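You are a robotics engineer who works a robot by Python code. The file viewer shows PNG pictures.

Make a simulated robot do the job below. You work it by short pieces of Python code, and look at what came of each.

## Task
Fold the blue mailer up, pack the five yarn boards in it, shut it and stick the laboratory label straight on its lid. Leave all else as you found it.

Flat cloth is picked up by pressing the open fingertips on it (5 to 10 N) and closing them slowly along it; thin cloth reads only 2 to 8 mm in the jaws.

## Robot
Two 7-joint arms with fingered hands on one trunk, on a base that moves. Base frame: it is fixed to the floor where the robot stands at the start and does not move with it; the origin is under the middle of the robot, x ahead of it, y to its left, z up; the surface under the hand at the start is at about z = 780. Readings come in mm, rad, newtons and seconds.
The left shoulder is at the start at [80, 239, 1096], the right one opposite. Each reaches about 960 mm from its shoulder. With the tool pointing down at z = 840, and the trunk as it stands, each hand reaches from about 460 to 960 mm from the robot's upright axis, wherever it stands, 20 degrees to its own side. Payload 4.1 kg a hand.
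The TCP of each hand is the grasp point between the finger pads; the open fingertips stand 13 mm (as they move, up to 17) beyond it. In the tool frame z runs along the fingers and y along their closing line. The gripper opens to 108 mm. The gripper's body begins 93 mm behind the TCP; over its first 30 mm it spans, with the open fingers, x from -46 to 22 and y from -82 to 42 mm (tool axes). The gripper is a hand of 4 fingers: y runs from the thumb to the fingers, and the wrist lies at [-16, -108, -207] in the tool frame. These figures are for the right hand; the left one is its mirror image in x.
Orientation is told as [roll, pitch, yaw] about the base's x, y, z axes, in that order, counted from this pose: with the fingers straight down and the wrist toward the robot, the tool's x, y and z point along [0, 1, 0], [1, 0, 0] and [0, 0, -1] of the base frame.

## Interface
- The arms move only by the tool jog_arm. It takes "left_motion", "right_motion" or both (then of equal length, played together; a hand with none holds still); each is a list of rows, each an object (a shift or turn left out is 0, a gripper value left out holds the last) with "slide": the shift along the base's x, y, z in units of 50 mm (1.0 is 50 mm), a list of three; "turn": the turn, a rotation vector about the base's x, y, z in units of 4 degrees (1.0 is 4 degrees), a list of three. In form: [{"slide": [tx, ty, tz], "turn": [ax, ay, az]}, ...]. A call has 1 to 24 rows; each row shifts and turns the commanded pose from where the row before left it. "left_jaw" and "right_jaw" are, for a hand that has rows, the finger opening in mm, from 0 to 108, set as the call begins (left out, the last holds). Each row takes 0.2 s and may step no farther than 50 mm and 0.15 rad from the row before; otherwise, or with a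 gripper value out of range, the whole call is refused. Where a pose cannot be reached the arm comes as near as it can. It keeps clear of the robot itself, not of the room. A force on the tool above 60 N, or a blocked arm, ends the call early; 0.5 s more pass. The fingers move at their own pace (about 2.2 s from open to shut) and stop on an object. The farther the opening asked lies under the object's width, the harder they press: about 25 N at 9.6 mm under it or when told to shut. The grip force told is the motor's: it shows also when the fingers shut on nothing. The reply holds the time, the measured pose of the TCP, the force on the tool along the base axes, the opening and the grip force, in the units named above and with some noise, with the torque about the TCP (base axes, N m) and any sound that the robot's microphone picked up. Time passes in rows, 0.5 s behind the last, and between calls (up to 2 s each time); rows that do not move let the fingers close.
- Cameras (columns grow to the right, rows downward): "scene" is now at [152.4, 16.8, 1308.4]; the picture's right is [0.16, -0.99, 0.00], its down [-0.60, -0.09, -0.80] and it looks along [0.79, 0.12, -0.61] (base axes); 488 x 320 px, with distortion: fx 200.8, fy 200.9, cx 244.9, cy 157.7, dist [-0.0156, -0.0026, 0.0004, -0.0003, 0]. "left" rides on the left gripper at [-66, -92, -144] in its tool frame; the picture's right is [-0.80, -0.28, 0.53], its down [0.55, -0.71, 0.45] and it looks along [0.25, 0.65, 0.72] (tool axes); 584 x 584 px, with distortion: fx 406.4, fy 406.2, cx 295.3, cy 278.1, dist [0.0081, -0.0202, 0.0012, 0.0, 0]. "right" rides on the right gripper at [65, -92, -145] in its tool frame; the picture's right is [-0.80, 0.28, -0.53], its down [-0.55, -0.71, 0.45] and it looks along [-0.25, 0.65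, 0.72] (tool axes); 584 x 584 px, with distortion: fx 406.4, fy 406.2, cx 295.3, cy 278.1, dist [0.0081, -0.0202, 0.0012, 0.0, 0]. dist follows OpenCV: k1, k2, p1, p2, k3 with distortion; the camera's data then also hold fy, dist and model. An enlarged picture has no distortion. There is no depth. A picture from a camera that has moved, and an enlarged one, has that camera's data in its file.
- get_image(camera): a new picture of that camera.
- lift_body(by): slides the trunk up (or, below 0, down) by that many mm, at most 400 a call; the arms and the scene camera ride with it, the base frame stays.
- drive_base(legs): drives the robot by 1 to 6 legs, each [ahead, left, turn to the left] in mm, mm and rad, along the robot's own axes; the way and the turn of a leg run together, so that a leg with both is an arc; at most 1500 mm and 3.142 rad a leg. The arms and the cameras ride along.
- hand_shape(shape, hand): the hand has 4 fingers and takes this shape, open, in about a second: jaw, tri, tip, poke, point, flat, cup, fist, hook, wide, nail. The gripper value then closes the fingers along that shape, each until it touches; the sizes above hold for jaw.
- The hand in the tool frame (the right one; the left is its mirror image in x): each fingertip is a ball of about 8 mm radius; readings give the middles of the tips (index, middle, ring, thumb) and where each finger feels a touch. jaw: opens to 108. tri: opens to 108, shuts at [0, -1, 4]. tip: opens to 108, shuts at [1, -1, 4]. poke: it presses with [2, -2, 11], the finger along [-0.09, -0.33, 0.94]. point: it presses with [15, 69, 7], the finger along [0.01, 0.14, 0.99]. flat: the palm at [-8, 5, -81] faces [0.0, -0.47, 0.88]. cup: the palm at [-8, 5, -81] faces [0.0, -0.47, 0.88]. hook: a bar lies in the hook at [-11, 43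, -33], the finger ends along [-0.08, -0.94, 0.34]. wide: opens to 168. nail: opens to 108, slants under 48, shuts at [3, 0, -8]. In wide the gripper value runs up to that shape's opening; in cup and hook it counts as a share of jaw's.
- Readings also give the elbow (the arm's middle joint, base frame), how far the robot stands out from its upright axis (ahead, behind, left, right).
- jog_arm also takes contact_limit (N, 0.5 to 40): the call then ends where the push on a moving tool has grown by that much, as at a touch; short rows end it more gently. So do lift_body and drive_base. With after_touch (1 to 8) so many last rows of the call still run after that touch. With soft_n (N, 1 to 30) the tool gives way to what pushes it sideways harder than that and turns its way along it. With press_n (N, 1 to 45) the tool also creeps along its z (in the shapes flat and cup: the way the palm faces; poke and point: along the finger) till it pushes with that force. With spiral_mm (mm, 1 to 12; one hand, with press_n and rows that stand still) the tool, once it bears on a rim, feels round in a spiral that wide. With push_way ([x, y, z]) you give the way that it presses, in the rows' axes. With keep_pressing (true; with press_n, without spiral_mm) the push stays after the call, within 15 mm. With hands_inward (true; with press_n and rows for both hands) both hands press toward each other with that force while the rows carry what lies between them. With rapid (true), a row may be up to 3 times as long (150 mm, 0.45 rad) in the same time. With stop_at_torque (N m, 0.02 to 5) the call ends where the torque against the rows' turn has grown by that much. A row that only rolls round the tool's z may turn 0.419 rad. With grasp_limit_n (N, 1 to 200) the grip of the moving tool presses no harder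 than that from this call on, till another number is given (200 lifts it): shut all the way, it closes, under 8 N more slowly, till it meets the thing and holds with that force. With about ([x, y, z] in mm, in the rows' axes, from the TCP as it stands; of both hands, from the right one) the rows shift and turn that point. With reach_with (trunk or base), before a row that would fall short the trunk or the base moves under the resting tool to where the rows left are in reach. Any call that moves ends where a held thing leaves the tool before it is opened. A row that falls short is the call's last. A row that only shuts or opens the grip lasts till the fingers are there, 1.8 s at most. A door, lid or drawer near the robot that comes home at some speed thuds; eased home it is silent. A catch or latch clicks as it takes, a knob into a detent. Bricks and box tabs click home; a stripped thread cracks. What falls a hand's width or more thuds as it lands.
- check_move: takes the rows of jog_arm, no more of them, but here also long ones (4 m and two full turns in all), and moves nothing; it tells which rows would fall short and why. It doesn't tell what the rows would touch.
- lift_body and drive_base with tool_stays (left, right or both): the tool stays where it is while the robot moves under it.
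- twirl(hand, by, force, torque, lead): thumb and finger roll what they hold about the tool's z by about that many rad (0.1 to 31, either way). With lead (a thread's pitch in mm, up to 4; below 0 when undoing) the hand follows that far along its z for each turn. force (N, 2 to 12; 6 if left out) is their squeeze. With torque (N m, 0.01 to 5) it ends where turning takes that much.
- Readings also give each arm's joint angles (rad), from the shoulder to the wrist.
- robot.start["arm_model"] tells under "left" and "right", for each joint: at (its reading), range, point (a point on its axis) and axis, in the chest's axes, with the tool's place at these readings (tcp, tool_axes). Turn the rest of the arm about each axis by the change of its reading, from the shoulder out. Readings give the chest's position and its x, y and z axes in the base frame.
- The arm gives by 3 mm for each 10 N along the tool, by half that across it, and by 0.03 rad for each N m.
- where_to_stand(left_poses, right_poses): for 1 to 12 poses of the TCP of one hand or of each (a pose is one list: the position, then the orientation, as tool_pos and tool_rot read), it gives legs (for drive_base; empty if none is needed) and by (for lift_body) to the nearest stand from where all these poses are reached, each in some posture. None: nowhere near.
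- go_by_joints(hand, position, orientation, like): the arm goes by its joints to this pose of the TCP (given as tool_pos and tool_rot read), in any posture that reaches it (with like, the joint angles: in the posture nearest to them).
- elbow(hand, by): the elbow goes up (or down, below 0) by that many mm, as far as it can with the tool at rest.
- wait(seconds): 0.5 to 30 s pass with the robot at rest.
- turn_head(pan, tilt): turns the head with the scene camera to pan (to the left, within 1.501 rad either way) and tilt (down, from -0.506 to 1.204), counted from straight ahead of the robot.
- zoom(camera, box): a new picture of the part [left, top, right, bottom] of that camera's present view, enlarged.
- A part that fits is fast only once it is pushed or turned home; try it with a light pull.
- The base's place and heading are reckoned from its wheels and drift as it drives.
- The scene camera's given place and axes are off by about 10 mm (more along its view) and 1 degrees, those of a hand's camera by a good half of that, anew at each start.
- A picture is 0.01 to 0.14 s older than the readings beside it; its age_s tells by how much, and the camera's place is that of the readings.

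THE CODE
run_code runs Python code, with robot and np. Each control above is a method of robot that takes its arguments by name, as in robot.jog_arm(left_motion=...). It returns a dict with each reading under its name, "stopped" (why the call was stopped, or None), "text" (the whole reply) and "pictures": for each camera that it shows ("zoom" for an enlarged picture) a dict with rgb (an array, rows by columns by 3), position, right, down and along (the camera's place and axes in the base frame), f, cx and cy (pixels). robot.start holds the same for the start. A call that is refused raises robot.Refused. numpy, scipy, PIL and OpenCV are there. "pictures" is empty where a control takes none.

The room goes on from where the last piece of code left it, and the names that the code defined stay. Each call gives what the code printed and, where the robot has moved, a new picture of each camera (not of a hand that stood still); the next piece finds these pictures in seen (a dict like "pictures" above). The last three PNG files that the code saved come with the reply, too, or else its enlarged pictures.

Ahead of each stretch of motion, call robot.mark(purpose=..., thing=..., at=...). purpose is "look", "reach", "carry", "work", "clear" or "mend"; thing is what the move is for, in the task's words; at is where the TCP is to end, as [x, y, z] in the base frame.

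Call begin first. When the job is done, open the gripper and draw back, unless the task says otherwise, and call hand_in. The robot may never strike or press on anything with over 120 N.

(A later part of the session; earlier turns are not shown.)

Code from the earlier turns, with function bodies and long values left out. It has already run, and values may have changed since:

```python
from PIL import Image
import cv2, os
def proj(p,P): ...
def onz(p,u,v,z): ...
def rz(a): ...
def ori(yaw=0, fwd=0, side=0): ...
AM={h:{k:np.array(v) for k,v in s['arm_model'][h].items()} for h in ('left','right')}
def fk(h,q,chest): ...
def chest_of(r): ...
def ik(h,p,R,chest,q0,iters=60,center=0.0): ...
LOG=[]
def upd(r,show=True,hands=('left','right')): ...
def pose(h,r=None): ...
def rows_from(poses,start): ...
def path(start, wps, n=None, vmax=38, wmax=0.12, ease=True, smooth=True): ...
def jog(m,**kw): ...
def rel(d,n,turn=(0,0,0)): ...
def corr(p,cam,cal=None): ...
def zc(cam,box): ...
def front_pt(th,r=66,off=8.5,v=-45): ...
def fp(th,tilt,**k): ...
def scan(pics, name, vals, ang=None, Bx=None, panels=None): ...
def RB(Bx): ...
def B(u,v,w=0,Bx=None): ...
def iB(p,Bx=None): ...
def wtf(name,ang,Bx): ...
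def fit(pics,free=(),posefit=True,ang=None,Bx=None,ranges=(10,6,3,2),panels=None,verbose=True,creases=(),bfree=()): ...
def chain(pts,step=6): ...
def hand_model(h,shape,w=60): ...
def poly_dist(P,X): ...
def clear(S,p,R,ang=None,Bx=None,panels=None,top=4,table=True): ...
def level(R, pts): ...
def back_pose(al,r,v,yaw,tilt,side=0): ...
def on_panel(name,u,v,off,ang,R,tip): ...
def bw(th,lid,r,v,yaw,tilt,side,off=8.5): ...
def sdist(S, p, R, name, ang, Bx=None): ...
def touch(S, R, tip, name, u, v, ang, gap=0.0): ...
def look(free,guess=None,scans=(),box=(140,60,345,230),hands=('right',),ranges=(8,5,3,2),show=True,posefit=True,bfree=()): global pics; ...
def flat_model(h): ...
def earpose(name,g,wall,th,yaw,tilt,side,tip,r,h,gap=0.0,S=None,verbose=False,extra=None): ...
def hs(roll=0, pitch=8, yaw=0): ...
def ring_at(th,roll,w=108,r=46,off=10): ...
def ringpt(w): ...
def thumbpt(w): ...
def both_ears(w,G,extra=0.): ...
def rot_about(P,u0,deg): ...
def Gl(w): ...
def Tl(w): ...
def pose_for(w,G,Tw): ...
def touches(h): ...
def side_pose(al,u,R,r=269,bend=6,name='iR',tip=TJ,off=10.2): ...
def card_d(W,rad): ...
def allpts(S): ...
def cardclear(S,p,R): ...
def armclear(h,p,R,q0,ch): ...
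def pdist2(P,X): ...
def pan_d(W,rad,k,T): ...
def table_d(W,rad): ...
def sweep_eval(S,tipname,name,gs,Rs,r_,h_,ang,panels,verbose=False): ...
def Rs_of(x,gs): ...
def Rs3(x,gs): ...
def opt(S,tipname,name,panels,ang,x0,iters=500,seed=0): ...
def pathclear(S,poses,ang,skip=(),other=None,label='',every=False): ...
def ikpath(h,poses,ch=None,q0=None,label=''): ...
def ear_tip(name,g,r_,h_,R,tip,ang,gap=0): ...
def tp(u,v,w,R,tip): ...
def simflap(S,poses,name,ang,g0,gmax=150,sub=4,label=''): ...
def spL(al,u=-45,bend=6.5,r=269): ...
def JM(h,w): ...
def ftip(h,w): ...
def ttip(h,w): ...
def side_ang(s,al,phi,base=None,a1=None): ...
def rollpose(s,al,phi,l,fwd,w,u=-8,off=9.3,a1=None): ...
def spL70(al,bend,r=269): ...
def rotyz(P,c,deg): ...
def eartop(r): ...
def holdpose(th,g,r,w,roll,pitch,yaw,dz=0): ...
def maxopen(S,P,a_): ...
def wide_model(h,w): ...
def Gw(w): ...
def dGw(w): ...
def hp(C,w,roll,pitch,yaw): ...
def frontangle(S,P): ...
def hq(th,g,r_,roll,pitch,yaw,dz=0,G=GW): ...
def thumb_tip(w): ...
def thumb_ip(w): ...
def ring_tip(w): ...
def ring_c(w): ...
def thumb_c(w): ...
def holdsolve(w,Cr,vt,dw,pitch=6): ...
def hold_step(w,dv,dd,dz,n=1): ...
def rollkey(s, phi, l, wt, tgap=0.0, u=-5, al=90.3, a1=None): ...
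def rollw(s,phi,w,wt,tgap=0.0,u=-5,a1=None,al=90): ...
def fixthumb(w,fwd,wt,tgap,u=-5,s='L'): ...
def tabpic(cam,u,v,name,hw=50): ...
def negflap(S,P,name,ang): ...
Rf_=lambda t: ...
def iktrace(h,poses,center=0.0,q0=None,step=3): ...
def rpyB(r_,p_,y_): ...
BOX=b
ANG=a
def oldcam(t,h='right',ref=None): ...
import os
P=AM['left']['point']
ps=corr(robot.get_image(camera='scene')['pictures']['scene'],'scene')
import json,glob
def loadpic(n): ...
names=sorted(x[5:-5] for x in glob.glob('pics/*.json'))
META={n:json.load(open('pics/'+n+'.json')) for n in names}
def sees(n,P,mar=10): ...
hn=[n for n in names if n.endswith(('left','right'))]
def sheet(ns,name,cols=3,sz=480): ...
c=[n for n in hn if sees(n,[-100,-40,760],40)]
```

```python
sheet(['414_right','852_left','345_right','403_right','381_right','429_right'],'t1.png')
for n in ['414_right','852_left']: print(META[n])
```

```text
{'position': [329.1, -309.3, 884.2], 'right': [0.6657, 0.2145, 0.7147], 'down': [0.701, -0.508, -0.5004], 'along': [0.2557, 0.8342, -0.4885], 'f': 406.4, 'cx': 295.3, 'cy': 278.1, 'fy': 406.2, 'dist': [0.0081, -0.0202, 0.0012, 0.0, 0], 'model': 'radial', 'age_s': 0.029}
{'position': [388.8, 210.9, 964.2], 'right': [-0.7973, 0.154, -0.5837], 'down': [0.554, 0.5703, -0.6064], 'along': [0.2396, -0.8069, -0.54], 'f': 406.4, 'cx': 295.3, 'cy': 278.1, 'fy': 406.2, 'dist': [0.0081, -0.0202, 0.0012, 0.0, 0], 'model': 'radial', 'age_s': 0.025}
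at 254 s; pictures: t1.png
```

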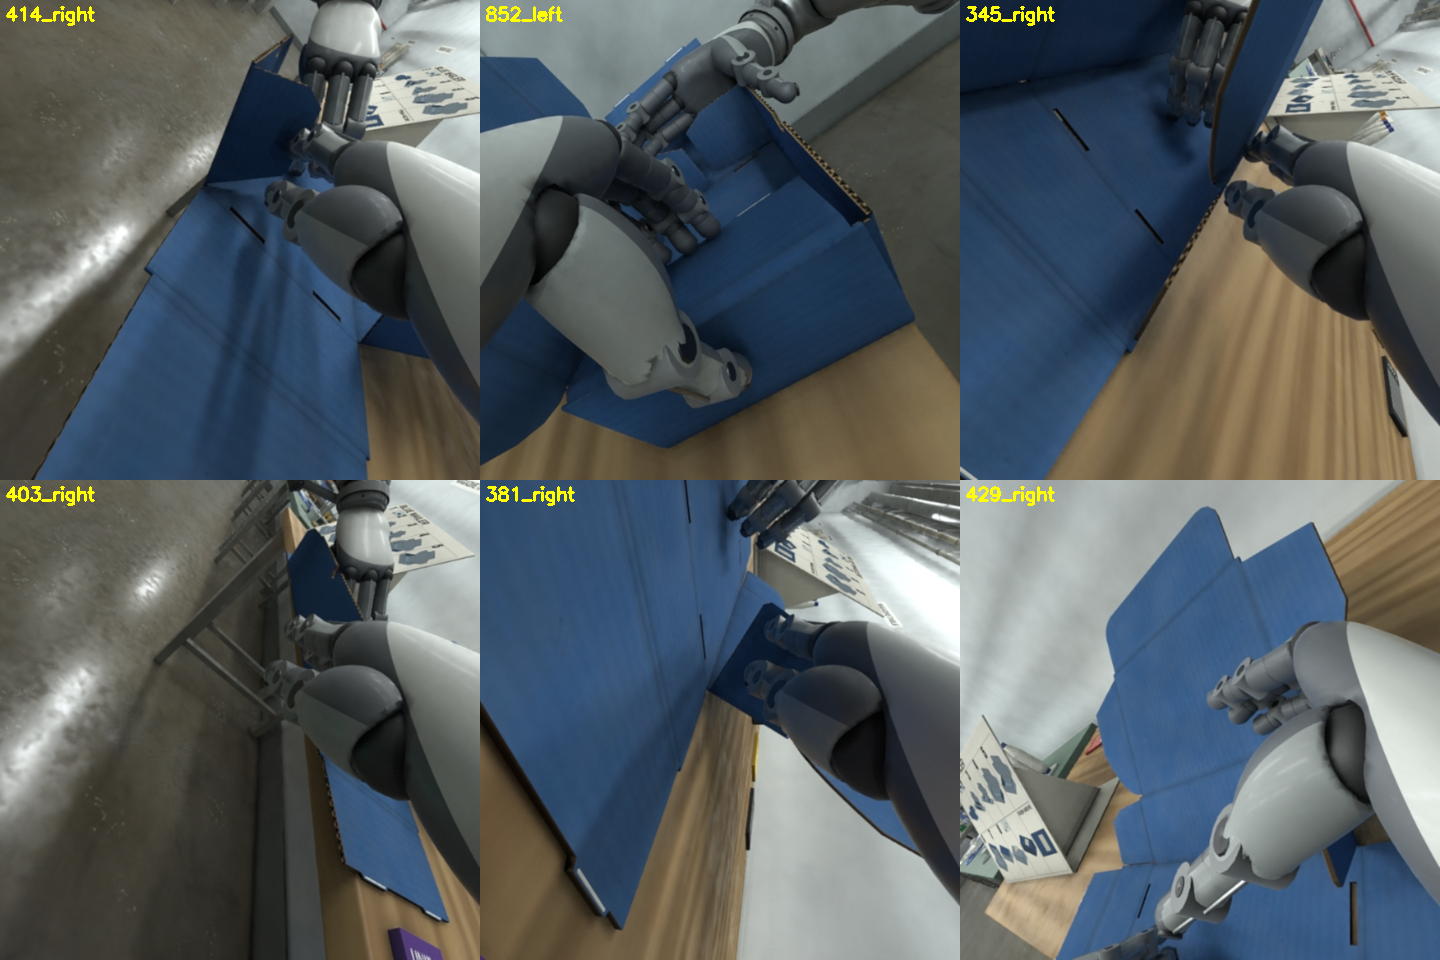

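```python
def chest_at(bx,by,hd,z): return (np.array([bx,by,z],float),rz(hd))
def swivels(h,p,R,ch,seeds=None,n=10,rng=np.random.default_rng(0)):
    out=[]
    base=[[0.8,0.7,-0.55,1.5,1.4,-1.3,-0.5],[1.2,0.3,-0.3,0.8,0.5,-0.8,0],[1.2,0.9,-1.2,0.9,1.5,-0.9,-0.5],[1.4,0.2,0.2,0.7,-0.2,-1.0,0.3],[1.0,0.6,-0.8,1.0,0.9,-1.0,0.6]]
    for q0 in (seeds or base):
        q,e,er,pts=ik(h,p,R,ch,q0,iters=40)
        if e<1 and er<0.5: out.append((q,pts))
    return out
def armcard(pts):
    F=np.linspace(pts[3],pts[5],14); U=np.linspace(pts[2],pts[3],8)
    return min(card_d(F,48).min(),card_d(U,60).min())
print(rz(90).round(2))
# what elbow swivel did the robot choose so far?
def swivel(h,q,ch):
    _,_,pts,_=fk(h,q,ch); S,E,W=pts[1],pts[3],pts[5]; a=(W-S)/np.linalg.norm(W-S); e=E-S; e-=a*(e@a); dn=np.array([0,0,-1.]); dn-=a*(dn@a); dn/=np.linalg.norm(dn)
    o=np.cross(a,dn)*(1 if h=='left' else -1); return np.degrees(np.arctan2(e@o,e@dn)),np.linalg.norm(W-S),np.linalg.norm(e)
for L in LOG[::6]:
    try: print(L['clock'],[np.round(swivel(h,np.array(L[h+'_joint angles']),chest_of(L))).tolist() for h in ('left','right')],np.round(L['left_joint angles'],1),np.round(L['right_joint angles'],1))
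    except Exception as e: print(e)
```

```text
[[ 0. -1.  0.]
 [ 1.  0.  0.]
 [ 0.  0.  1.]]
1.8 [[61.0, 417.0, 297.0], [88.0, 393.0, 297.0]] [ 0.5  1.4  0.1  2.3  1.3 -1.7  0.8] [ 1.5  0.9 -0.9  2.  -1.9  1.7 -1.9]
16.6 [[56.0, 514.0, 257.0], [92.0, 302.0, 322.0]] [ 0.8  0.7 -0.7  1.9  1.3 -1.3 -0.3] [ 1.2  0.7 -1.3  2.4 -2.5  1.7 -1.4]
28.9 [[56.0, 517.0, 256.0], [100.0, 299.0, 322.0]] [ 0.8  0.7 -0.7  1.9  1.3 -1.3 -0.3] [ 1.3  0.7 -1.5  2.4 -2.6  1.7 -1.2]
41.0 [[55.0, 486.0, 270.0], [112.0, 276.0, 327.0]] [ 0.7  0.7 -0.7  2.   1.1 -1.2 -0.4] [ 1.5  0.6 -1.7  2.5 -2.7  1.9 -1. ]
56.8 [[51.0, 451.0, 283.0], [122.0, 467.0, 270.0]] [ 0.5  0.8 -0.5  2.1  0.6 -1.6  0.8] [ 1.6  1.  -1.9  1.7 -1.9  0.9 -1.8]
71.6 [[56.0, 516.0, 256.0], [135.0, 358.0, 308.0]] [ 0.8  0.7 -0.6  1.9  1.4 -1.4 -0.4] [ 2.   0.5 -1.9  2.1 -2.2  1.2 -0.9]
92.1 [[55.0, 397.0, 303.0], [27.0, 728.0, 7.0]] [ 0.6  0.8 -0.7  2.3  1.  -1.3 -0.2] [ 1.1  0.5 -0.1  0.4  1.6 -1.3 -1.4]
109.3 [[53.0, 384.0, 306.0], [39.0, 579.0, 221.0]] [ 0.4  0.7 -0.7  2.3  0.5 -1.  -0.5] [ 0.7  0.6 -0.3  1.7  1.5 -1.5 -1.1]
129.7 [[53.0, 385.0, 305.0], [41.0, 502.0, 263.0]] [ 0.4  0.7 -0.7  2.3  0.6 -1.  -0.5] [ 0.5  0.6 -0.3  2.   1.5 -1.5 -0.9]
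144.3 [[53.0, 385.0, 305.0], [21.0, 509.0, 259.0]] [ 0.4  0.7 -0.7  2.3  0.5 -1.  -0.5] [ 0.2  0.3 -0.1  2.   1.7 -0.8  0.1]
162.7 [[53.0, 384.0, 306.0], [36.0, 476.0, 275.0]] [ 0.4  0.7 -0.7  2.3  0.5 -1.  -0.5] [ 0.4  0.7  0.1  2.1  1.8 -1.3 -0.5]
183.8 [[49.0, 499.0, 264.0], [48.0, 519.0, 254.0]] [-0.1  0.7  0.3  2.   2.  -1.1 -1.1] [ 0.8  0.5 -0.7  1.9  1.2 -1.4 -0.4]
204.5 [[40.0, 581.0, 218.0], [15.0, 376.0, 307.0]] [ 0.4  0.7  0.1  1.6  2.2 -1.5 -1. ] [ 0.1  0.2 -0.5  2.3  0.3 -0.8  1.5]
216.9 [[38.0, 616.0, 192.0], [20.0, 416.0, 295.0]] [ 0.6  0.7  0.1  1.5  2.2 -1.6 -1.1] [ 0.1  0.3 -0.5  2.2  0.3 -0.5  1.4]
225.5 [[55.0, 540.0, 244.0], [17.0, 419.0, 294.0]] [ 0.8  0.7 -0.6  1.8  1.5 -1.5 -0.6] [ 0.1  0.3 -0.5  2.2  0.3 -0.5  1.4]
239.3 [[55.0, 539.0, 244.0], [50.0, 627.0, 183.0]] [ 0.8  0.7 -0.6  1.8  1.5 -1.5 -0.6] [ 0.7  0.7 -0.2  1.4  2.3 -1.4 -1.2]
253.8 [[55.0, 542.0, 243.0], [68.0, 564.0, 230.0]] [ 0.8  0.7 -0.6  1.8  1.5 -1.5 -0.6] [ 1.   0.8 -0.8  1.7  1.6 -1.3 -0.6]
at 254 s; pictures: none, as the robot has not moved
```

```python
def geo(h,p,R,bx,by,hd,z,sw):
    sg=1 if h=='left' else -1
    S=np.array([bx,by,z+3])+rz(hd)@np.array([76,237*sg,0.]); W=p+R@np.array([16*sg,-108,-207.]); D=np.linalg.norm(W-S)
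    L1,L2=385,343
    if D>715: return None
    a=(W-S)/D; x=(L1**2-L2**2+D*D)/(2*D); r=np.sqrt(max(L1**2-x*x,0)); dn=np.array([0,0,-1.]); dn-=a*(dn@a); dn/=np.linalg.norm(dn); o=np.cross(a,dn)*sg
    E=S+a*x+r*(np.cos(np.radians(sw))*dn+np.sin(np.radians(sw))*o)
    c=min(card_d(np.linspace(E,W,14),48).min(),card_d(np.linspace(S,E,8),60).min())
    return D,c,E
tg={'red':(np.array([865,700,793.]),ori(27)),'green':(np.array([990,555,793.]),ori(0)),'yellow':(np.array([990,315,793.]),ori(0)),'black':(np.array([1020,142,793.]),ori(0))}
for nm in ('red','green'):
  for h in ('left','right'):
    for bx in (80,130,180):
        best=[]
        for by in range(0,900,50):
            for hd in range(-75,76,15):
                for z in (1100,1200,1300,1370,1430):
                    g=geo(h,*tg[nm],bx,by,hd,z,55)
                    if g: 
                        g2=geo(h,*tg[nm],bx,by,hd,z,100); best.append((round(g[1]),round(g2[1]),by,hd,z,round(g[0])))
        best.sort(reverse=True); print(nm,h,bx,best[:3], ' | hd<=30:',[b for b in best if abs(b[3])<=30][:2],' | hd0:',[b for b in best if abs(b[3])==0][:1])
```

```text
red left 80 [(34, 24, 850, -60, 1100, 509), (29, 17, 850, -75, 1100, 477), (29, 17, 800, -60, 1100, 488)]  | hd<=30: [(13, 1, 800, -30, 1100, 591), (12, -2, 750, -30, 1100, 567)]  | hd0: [(-37, -27, 650, 0, 1300, 712)]
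red left 130 [(51, 43, 850, -60, 1100, 467), (47, 38, 850, -45, 1100, 518), (47, 37, 800, -60, 1100, 443)]  | hd<=30: [(34, 24, 800, -30, 1100, 549), (33, 24, 850, -30, 1100, 578)]  | hd0: [(-16, -29, 700, 0, 1100, 627)]
red left 180 [(55, 55, 850, -45, 1100, 479), (55, 55, 850, -60, 1100, 426), (55, 54, 850, -75, 1100, 389)]  | hd<=30: [(51, 44, 850, -30, 1100, 541), (51, 43, 800, -30, 1100, 509)]  | hd0: [(9, -3, 750, 0, 1100, 608)]
red right 80 [(9, 8, 200, 75, 1100, 625), (2, 11, 300, 60, 1100, 606), (2, 0, 250, 60, 1100, 639)]  | hd<=30: [(-18, 11, 600, 30, 1430, 701), (-21, -3, 800, 15, 1430, 710)]  | hd0: [(-39, -37, 850, 0, 1200, 653)]
red right 130 [(29, 35, 150, 75, 1100, 628), (28, 40, 200, 75, 1100, 591), (27, 25, 200, 60, 1100, 642)]  | hd<=30: [(3, 1, 400, 30, 1100, 622), (-6, 9, 450, 30, 1100, 591)]  | hd0: [(-34, -6, 700, 0, 1370, 703)]
red right 180 [(52, 62, 150, 75, 1100, 597), (51, 58, 200, 60, 1100, 612), (51, 55, 100, 75, 1100, 638)]  | hd<=30: [(23, 30, 350, 30, 1100, 621), (19, 34, 400, 30, 1100, 586)]  | hd0: [(-15, 7, 650, 0, 1430, 713)]
green left 80 [(35, 70, 700, -75, 1430, 712), (32, 68, 600, -60, 1430, 712), (29, 70, 650, -75, 1430, 706)]  | hd<=30: [(-17, 32, 550, -30, 1300, 703), (-22, 18, 250, -30, 1300, 705)]  | hd0: []
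green left 130 [(45, 88, 750, -60, 1430, 707), (42, 79, 650, -45, 1430, 712), (41, 93, 800, -75, 1430, 699)]  | hd<=30: [(30, 62, 400, -30, 1430, 714), (15, 60, 600, -30, 1370, 707)]  | hd0: [(-38, -10, 300, 0, 1200, 707)]
green left 180 [(64, 100, 850, -60, 1430, 713), (56, 96, 750, -45, 1430, 710), (54, 69, 850, -45, 1100, 629)]  | hd<=30: [(39, 86, 600, -30, 1430, 703), (32, 63, 400, -15, 1430, 715)]  | hd0: [(-18, 29, 450, 0, 1300, 705)]
green right 80 [(53, 55, 200, 75, 1100, 651), (46, 48, 250, 60, 1100, 663), (45, 57, 250, 75, 1100, 627)]  | hd<=30: [(-7, -3, 500, 30, 1100, 659), (-7, -4, 450, 30, 1100, 677)]  | hd0: []
green right 130 [(87, 92, 150, 75, 1100, 637), (82, 91, 250, 60, 1100, 621), (80, 85, 200, 60, 1100, 650)]  | hd<=30: [(42, 43, 400, 30, 1100, 653), (34, 36, 350, 30, 1100, 678)]  | hd0: [(-37, -13, 850, 0, 1200, 710)]
green right 180 [(114, 121, 100, 75, 1100, 631), (112, 123, 200, 60, 1100, 612), (110, 124, 150, 75, 1100, 599)]  | hd<=30: [(79, 83, 350, 30, 1100, 637), (70, 74, 300, 30, 1100, 666)]  | hd0: [(-16, -11, 550, 0, 1100, 673)]
at 254 s; pictures: none, as the robot has not moved
```

```python
robot.mark(purpose='look',thing='room between the robot body and the table edge',at=[467.6,-145.9,815.4])
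r=upd(robot.turn_head(pan=0.0,tilt=1.2))
pdn=r['pictures']['scene'] if r['pictures'] else robot.get_image(camera='scene')['pictures']['scene']
Image.fromarray(np.asarray(pdn['rgb']).astype(np.uint8)).resize((1464,960),Image.LANCZOS).save('s1.png')
print({k:v for k,v in pdn.items() if k!='rgb'})
```

```text
t 255.1 stopped: None
  left pos [450.7, 101.5, 818.3] rpy [  0.1   3.2 -90. ] F [1.8, 1.2, 9.7] T [-0.09, 0.0, -0.05] w 11.2 g 25.4
  right pos [468.0, -144.9, 815.5] rpy [-0.5  2.8 94.9] F [-2.6, -3.1, 31.3] T [0.03, 0.02, -0.01] w 10.6 g 24.9
  > left_touch: [[-9.1, 8.0, 4.3], [9.6, 7.4, 2.3], [27.3, 4.9, 0.4], [-1.7, -1.6, 1.0]]
  > right_touch: [[6.3, 4.6, 2.4], [-10.1, 4.7, 1.3], [-26.7, 3.3, -0.7], [1.4, -5.4, 1.2]]
{'position': array([ -44.9,  -38.8, 1261.8]), 'right': array([ 0., -1.,  0.]), 'down': array([-0.93, -0.  , -0.36]), 'along': array([ 0.36,  0.  , -0.93]), 'f': 200.8, 'cx': 244.9, 'cy': 157.7, 'fy': 200.9, 'dist': array([-0.02, -0.  ,  0.  , -0.  ,  0.  ]), 'model': 'radial', 'age_s': 0.039}
at 255 s; pictures: scene, s1.png
```

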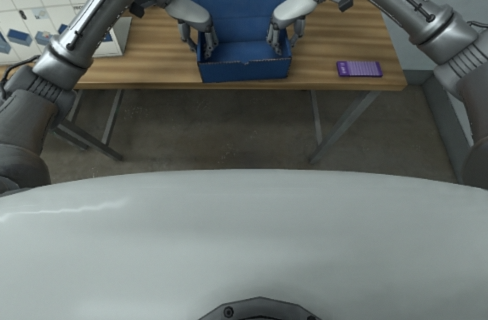

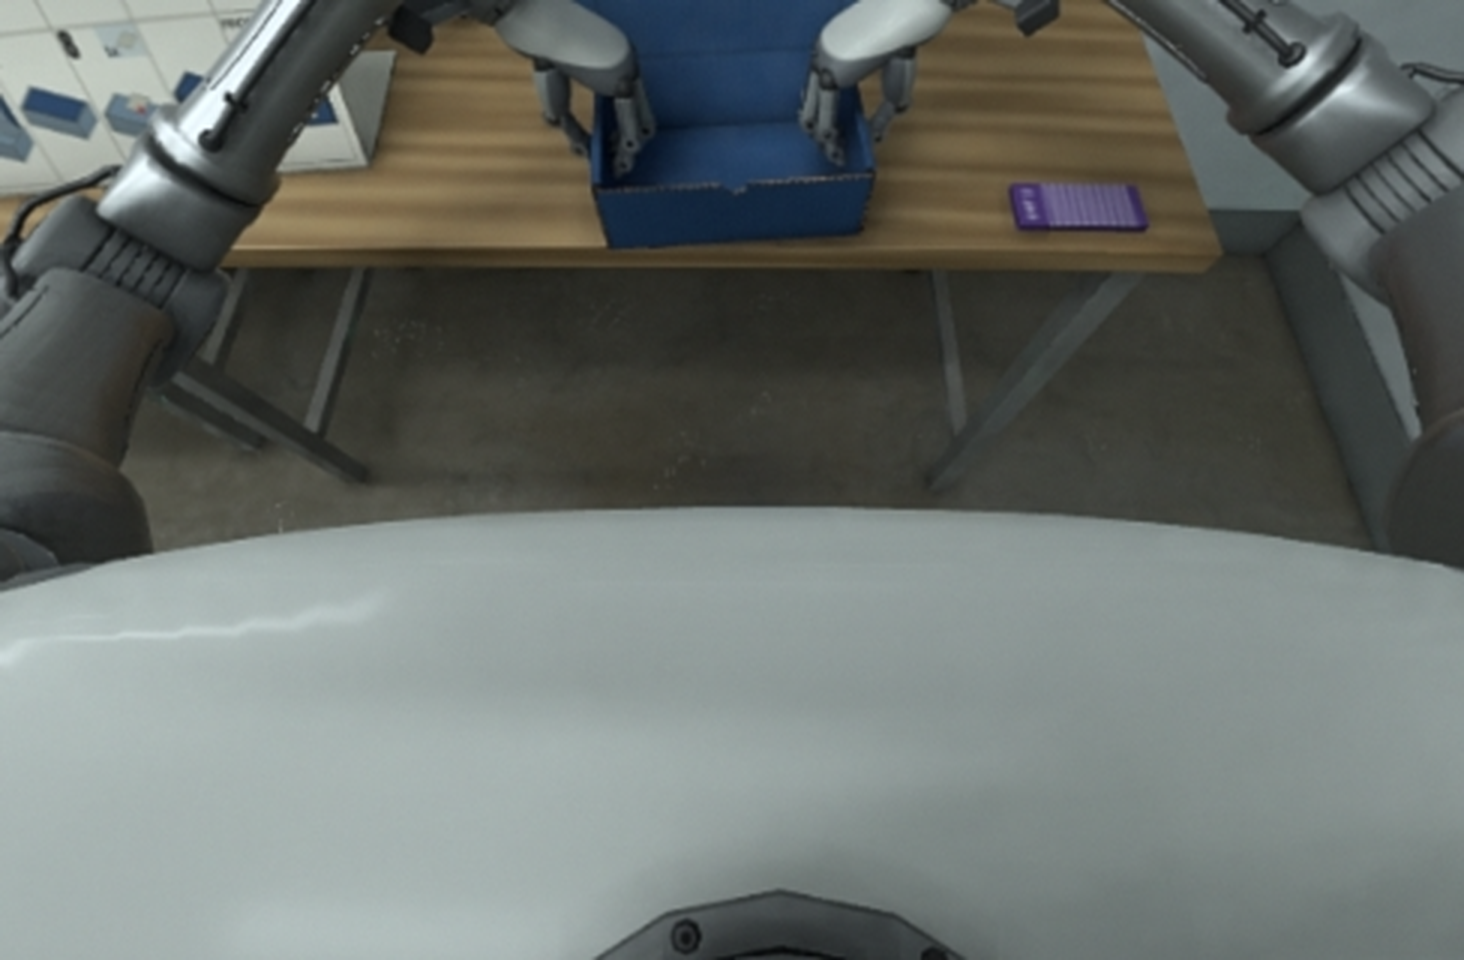

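```python
ANGp=dict(ANG,dL=48,dR=48,tuck=60,lid=0)
def boxd(W,rad,Bx,ang=ANGp,names=('lid','tuck','dL','dR','back','front','sL','sR')):
    return min(pan_d(W,rad,k,wtf(k,ang,Bx)).min() for k in names)
def mkT(Bx,ang=ANGp,names=('lid','tuck','dL','dR','back','front','sL','sR')): return {k:wtf(k,ang,Bx) for k in names}
def geo2(h,p,R,bx,by,hd,z,sw):
    sg=1 if h=='left' else -1
    S=np.array([bx,by,z+3])+rz(hd)@np.array([76,237*sg,0.]); W=p+R@np.array([16*sg,-108,-207.]); D=np.linalg.norm(W-S)
    L1,L2=385,343
    if D>705 or D<310: return None
    a=(W-S)/D; x=(L1**2-L2**2+D*D)/(2*D); r=np.sqrt(max(L1**2-x*x,0)); dn=np.array([0,0,-1.]); dn-=a*(dn@a); dn/=np.linalg.norm(dn); o=np.cross(a,dn)*sg
    E=S+a*x+r*(np.cos(np.radians(sw))*dn+np.sin(np.radians(sw))*o)
    P=np.r_[np.linspace(E,W,10),np.linspace(S,E,7)]; rad=np.r_[[48]*10,[62]*7]
    hd_=(p-W)/np.linalg.norm(p-W); bend=np.degrees(np.arccos(((W-E)/L2)@hd_))
    return D,P,rad,bend
import time; t0=time.time()
for bc in [(600,-200),(600,-300),(560,-300)]:
    Bx=dict(BOX,c=np.array(bc,float),yaw=0.); T=mkT(Bx,names=('lid','tuck','dL','sL'))
    tgs=dict(tg,box=(B(0,0,14,Bx),ori(0)))
    res=[]
    for bx in (150,180):
      for by in (100,175,250,325):
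        for hd in (30,45,60,75):
          for z in (1100,1200,1300):
            for sw in (60,90):
                cs={}
                for nm,(p,R) in tgs.items():
                    g=geo2('right',p,R,bx,by,hd,z,sw)
                    if g is None: cs=None; break
                    D,P,rad,bend=g; c=min(card_d(P,rad).min(),min(pan_d(P,rad,k,T[k]).min() for k in T),(P[:,2]-rad).min()-780)
                    cs[nm]=(round(c),round(D),round(bend))
                if cs: res.append((min(v[0] for v in cs.values()),bx,by,hd,z,sw,cs))
    res.sort(key=lambda x:-x[0]); print(bc)
    for r_ in res[:4]+[x for x in res if x[1]==150][:2]: print('  ',r_)
print(time.time()-t0)
```

```text
(600, -200)
   (63, 180, 325, 75, 1300, 90, {'red': (63, 550, 53), 'green': (104, 582, 55), 'yellow': (125, 547, 46), 'black': (103, 608, 39), 'box': (113, 632, 54)})
   (61, 180, 325, 60, 1300, 90, {'red': (61, 591, 52), 'green': (108, 611, 55), 'yellow': (107, 550, 49), 'black': (61, 593, 40), 'box': (113, 577, 49)})
   (53, 150, 325, 75, 1300, 90, {'red': (53, 569, 51), 'green': (87, 605, 53), 'yellow': (135, 572, 44), 'black': (117, 632, 38), 'box': (113, 636, 53)})
   (53, 180, 250, 75, 1300, 90, {'red': (62, 594, 52), 'green': (112, 612, 56), 'yellow': (103, 547, 50), 'black': (53, 587, 41), 'box': (113, 568, 49)})
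   (53, 150, 325, 75, 1300, 90, {'red': (53, 569, 51), 'green': (87, 605, 53), 'yellow': (135, 572, 44), 'black': (117, 632, 38), 'box': (113, 636, 53)})
   (51, 150, 250, 75, 1300, 90, {'red': (51, 612, 50), 'green': (93, 634, 53), 'yellow': (113, 572, 48), 'black': (67, 611, 40), 'box': (113, 572, 48)})
(600, -300)
   (62, 180, 250, 75, 1300, 90, {'red': (62, 594, 52), 'green': (112, 612, 56), 'yellow': (171, 547, 50), 'black': (129, 587, 41), 'box': (113, 654, 56)})
   (61, 180, 325, 60, 1300, 90, {'red': (61, 591, 52), 'green': (108, 611, 55), 'yellow': (169, 550, 49), 'black': (137, 593, 40), 'box': (113, 664, 57)})
   (60, 180, 250, 75, 1200, 90, {'red': (60, 550, 62), 'green': (104, 569, 65), 'yellow': (132, 498, 58), 'black': (77, 542, 50), 'box': (113, 615, 61)})
   (58, 180, 325, 60, 1200, 90, {'red': (58, 546, 61), 'green': (100, 568, 65), 'yellow': (135, 502, 58), 'black': (85, 549, 49), 'box': (113, 625, 61)})
   (51, 150, 250, 75, 1300, 90, {'red': (51, 612, 50), 'green': (93, 634, 53), 'yellow': (166, 572, 48), 'black': (142, 611, 40), 'box': (113, 658, 55)})
   (49, 150, 325, 60, 1300, 90, {'red': (49, 609, 50), 'green': (89, 634, 53), 'yellow': (163, 576, 47), 'black': (150, 618, 39), 'box': (113, 668, 56)})
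(560, -300)
   (62, 180, 250, 75, 1300, 90, {'red': (62, 594, 52), 'green': (112, 612, 56), 'yellow': (171, 547, 50), 'black': (130, 587, 41), 'box': (113, 652, 57)})
   (61, 180, 325, 60, 1300, 90, {'red': (61, 591, 52), 'green': (108, 611, 55), 'yellow': (169, 550, 49), 'black': (136, 593, 40), 'box': (113, 661, 58)})
   (60, 180, 250, 75, 1200, 90, {'red': (60, 550, 62), 'green': (104, 569, 65), 'yellow': (147, 498, 58), 'black': (76, 542, 50), 'box': (113, 612, 62)})
   (58, 180, 325, 60, 1200, 90, {'red': (58, 546, 61), 'green': (100, 568, 65), 'yellow': (148, 502, 58), 'black': (83, 549, 49), 'box': (113, 622, 63)})
   (51, 150, 250, 75, 1300, 90, {'red': (51, 612, 50), 'green': (93, 634, 53), 'yellow': (166, 572, 48), 'black': (141, 611, 40), 'box': (113, 653, 56)})
   (49, 150, 325, 60, 1300, 90, {'red': (49, 609, 50), 'green': (89, 634, 53), 'yellow': (163, 576, 47), 'black': (149, 618, 39), 'box': (113, 663, 57)})
2.618741750717163
at 255 s; pictures: none, as the robot has not moved
```

```python
upd(robot.turn_head(pan=0.0,tilt=0.7),show=False)
pL,RL=pose('left'); pR,RR_=pose('right'); c0=np.array([*BOX['c'],0.])
HOLD={'left':(iB(pL),rz(-BOX['yaw'])@RL),'right':(iB(pR),rz(-BOX['yaw'])@RR_)}
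Rz=rz(-BOX['yaw'])
tL=c0+Rz@(pL-c0)+[0,0,16]; tR=c0+Rz@(pR-c0)+[0,0,16]
robot.mark(purpose='carry',thing='blue mailer',at=(tR+[114,-187.5,-16]).tolist())
sL=(pL-[0,0,5],RL); sR=(pR-[0,0,16],RR_)
m={'left_motion':rows_from([(pL-[0,0,2],RL),(pL+[0,0,2],RL)]+path((pL+[0,0,2],RL),[(tL,Rz@RL)],n=4),sL),
   'right_motion':rows_from([(pR-[0,0,7],RR_),(pR+[0,0,2],RR_)]+path((pR+[0,0,2],RR_),[(tR,Rz@RR_)],n=4),sR)}
r=jog(m); print(tL.round(1),tR.round(1))
```

```text
t 258.9 stopped: None
  left pos [461.7, 101.2, 834.4] rpy [ -0.2   3.  -94.5] F [-0.6, -1.4, -0.5] T [-0.05, 0.02, -0.03] w 10.5 g 24.8
  right pos [458.2, -146.8, 832.3] rpy [ 0.5  3.4 90.2] F [0.4, 0.5, -1.5] T [0.1, -0.01, 0.02] w 9.1 g 24.8
  > left_touch: [[-8.8, 7.8, 4.2], [9.9, 7.0, 2.8], [27.6, 6.1, -0.5], [-0.5, -2.2, 1.3]]
  > right_touch: [[7.2, 4.6, 4.3], [-9.9, 5.8, 3.0], [-28.0, 5.0, 0.7], [1.4, -4.4, 1.3]]
  > left joints allow a turn about the tool's z of: [2.618, -1.92]
  > right joints allow a turn about the tool's z of: [2.967, -2.793]
[460.9 102.2 834.3] [ 458.1 -144.8  831.5]
at 259 s; pictures: scene, right, left
```

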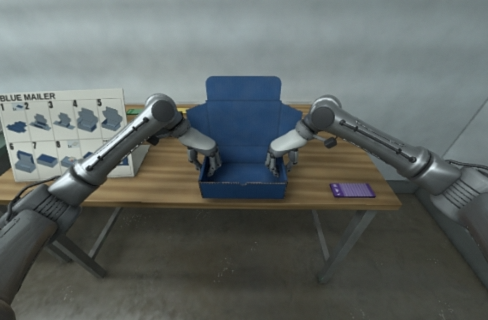

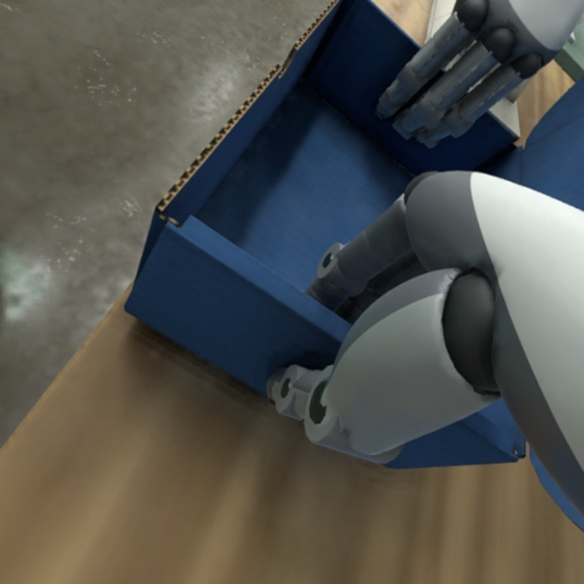

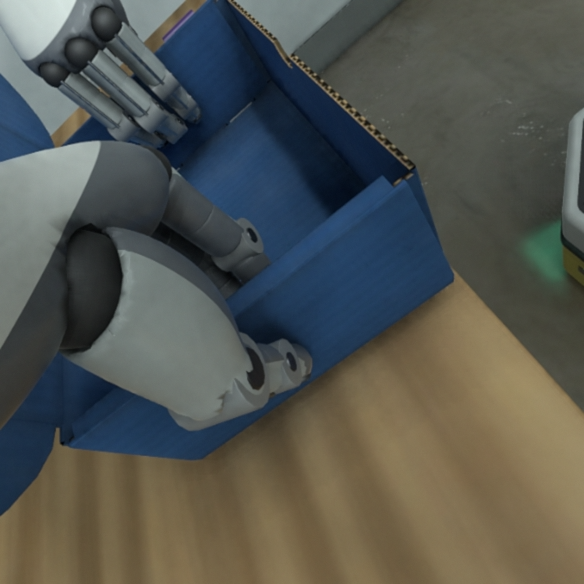

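```python
r=upd(robot.drive_base(legs=[[114,-187.5,0]]))
print(r['robot x, y, heading'],r['chest position'])
m={'left_motion':rel([0,0,-11],2)+rel([0,0,-6],2)+rel([0,0,-6],2),'right_motion':rel([0,0,-11],2)+rel([0,0,-6],2)+rel([0,0,0],2)}
r=jog(m)
```

```text
t 261.2 stopped: None
  left pos [578.6, -85.9, 833.6] rpy [ -0.3   3.3 -94.6] F [0.9, -1.7, 0.4] T [-0.08, 0.02, -0.01] w 10.5 g 25.3
  right pos [574.0, -333.5, 832.1] rpy [ 0.3  3.2 90.3] F [-0.1, 1.6, -0.2] T [0.08, 0.02, 0.05] w 9.1 g 25.0
  > left_touch: [[-8.7, 9.0, 4.0], [10.0, 6.7, 2.1], [27.5, 5.1, -0.3], [-1.2, -2.1, 0.7]]
  > right_touch: [[7.1, 4.3, 4.0], [-10.0, 5.0, 3.1], [-27.7, 4.7, -0.3], [0.4, -3.7, 1.0]]
[-38.4, -227.1, -0.005] [-35.5, -226.2, 1092.4]
t 262.9 stopped: None
  left pos [577.6, -85.4, 818.5] rpy [  0.1   3.  -94.5] F [-0.3, -2.1, 17.4] T [-0.15, 0.03, -0.01] w 11.5 g 24.5
  right pos [573.9, -334.5, 817.5] rpy [ 0.2  2.9 90.3] F [1.6, 0.7, 3.5] T [0.05, 0.0, 0.03] w 9.2 g 24.8
  > left_touch: [[-9.2, 8.3, 4.1], [9.8, 7.1, 2.7], [27.0, 4.6, 0.0], [-1.3, -1.8, 1.3]]
  > right_touch: [[7.3, 4.7, 4.5], [-10.8, 5.3, 2.9], [-27.1, 5.2, 0.0], [0.6, -3.8, 0.8]]
  > left joints allow a turn about the tool's z of: [2.618, -2.094]
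  > right joints allow a turn about the tool's z of: [2.967, -2.793]
at 263 s; pictures: scene, right, left
```

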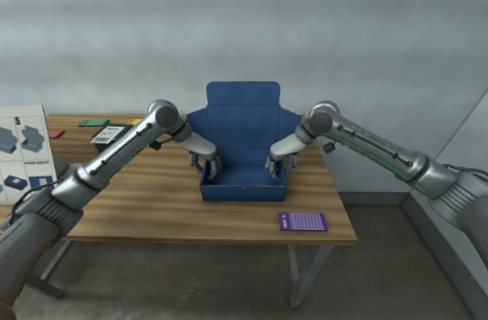

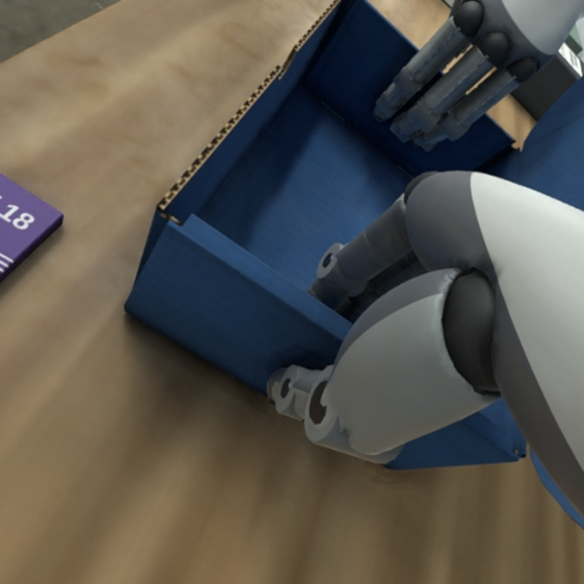

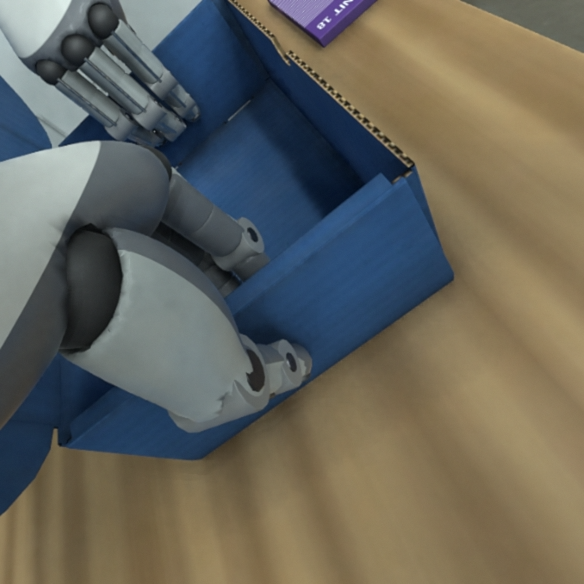

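```python
BOX=dict(BOX,c=np.array([580.3,-209.5]),yaw=0.0)
a,b=look(['lid','tuck','dL','dR','front','back'],box=(150,65,335,215),hands=('right','left'))
print({k:round(float(v),1) for k,v in a.items() if k in('lid','tuck','dL','dR','front','back')},b)
```

```text
fit c [ 579.  -210.7] yaw -0.37 {} {'lid': -1.1, 'tuck': 5.1, 'dL': 1.6, 'dR': 13.7, 'front': 86.1, 'back': 83.9} inl lid:2/6 tuck:67/83 dL:54/64 dR:43/58 floor:26/40 feL:16/42 iR:17/40 front:87/118 sL:43/64 iL:24/29 feR:9/20 sR:33/42 back:5/5 beL:6/20 beR:1/11
{'front': 86.1, 'back': 83.9, 'lid': -1.1, 'tuck': 5.1, 'dL': 1.6, 'dR': 13.7} {'c': array([ 579.01, -210.68]), 'yaw': np.float64(-0.36983907895053403), 'z': 782.3, 'roll': 0, 'pitch': 0}
at 263 s; pictures: z2.png, z3.png, z4.png
```

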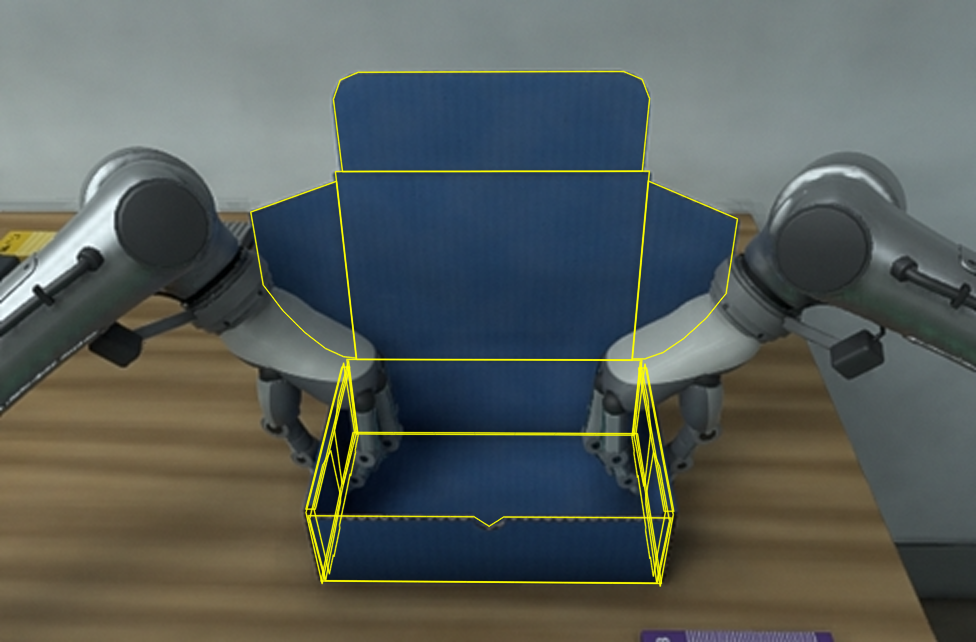

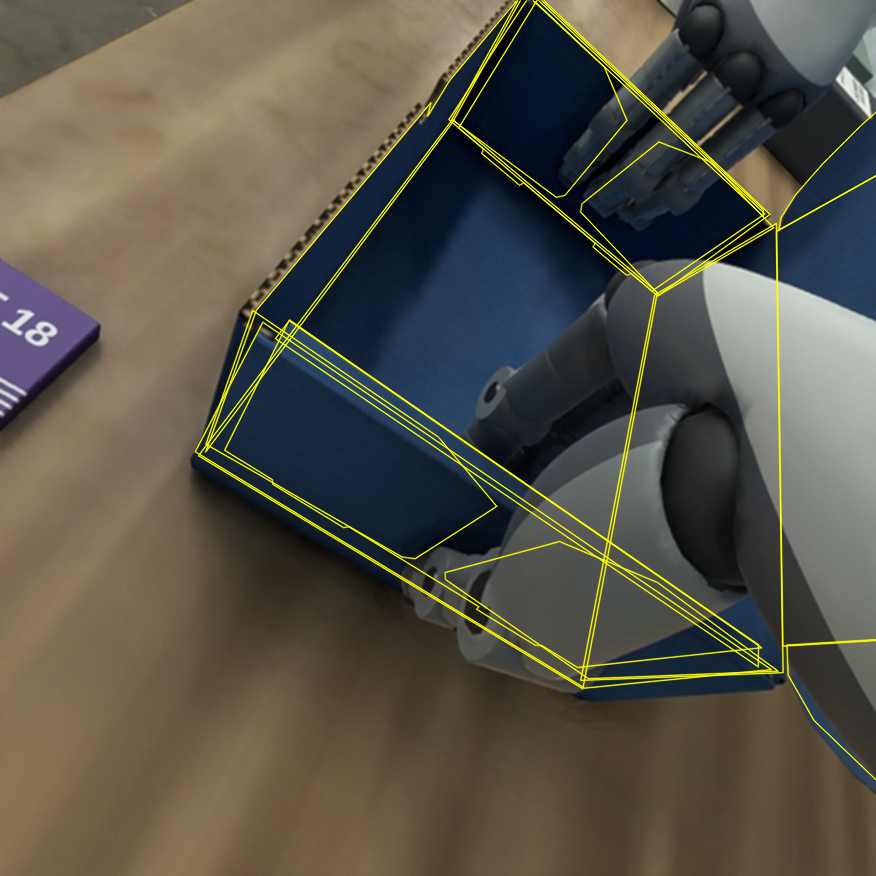

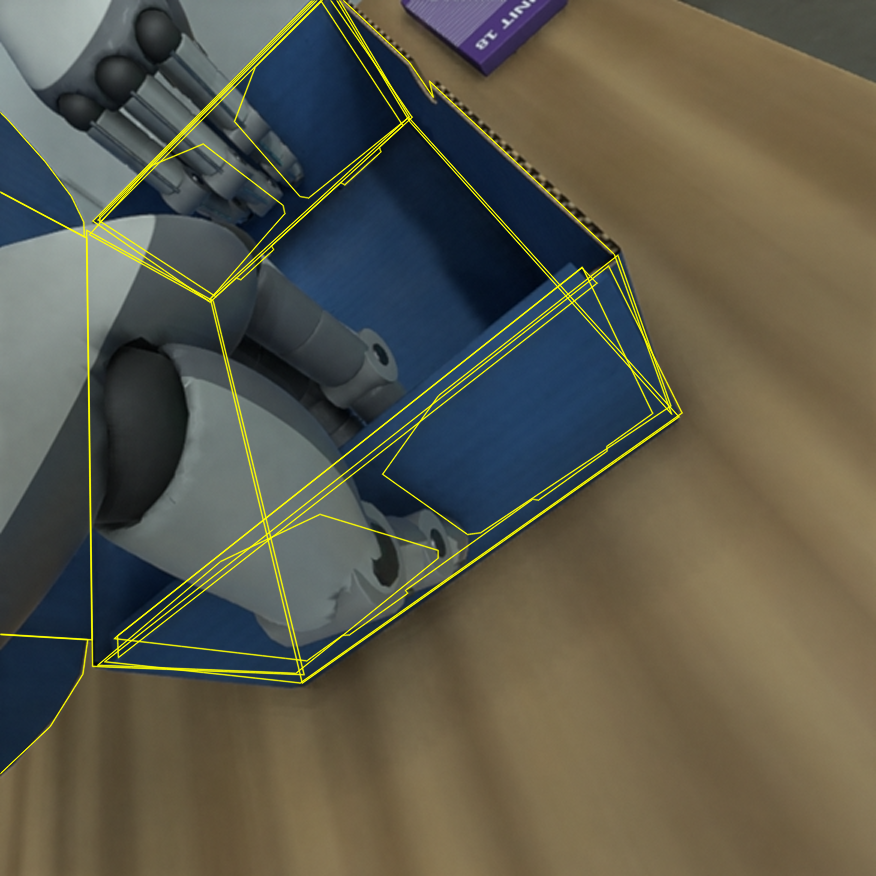

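```python
def sv(p,name,s=2):
    im=np.asarray(p['rgb']).astype(np.uint8); Image.fromarray(im).resize((int(im.shape[1]*s),int(im.shape[0]*s)),Image.LANCZOS).save(name)
zA=zc('scene',[35,100,116,153]); zB=zc('scene',[80,105,161,158]); zP=zc('scene',[262,195,343,248])
sv(zA,'t1.png',3); sv(zB,'t2.png',3); sv(zP,'t3.png',3)
```

```text
at 263 s; pictures: t1.png, t2.png, t3.png
```

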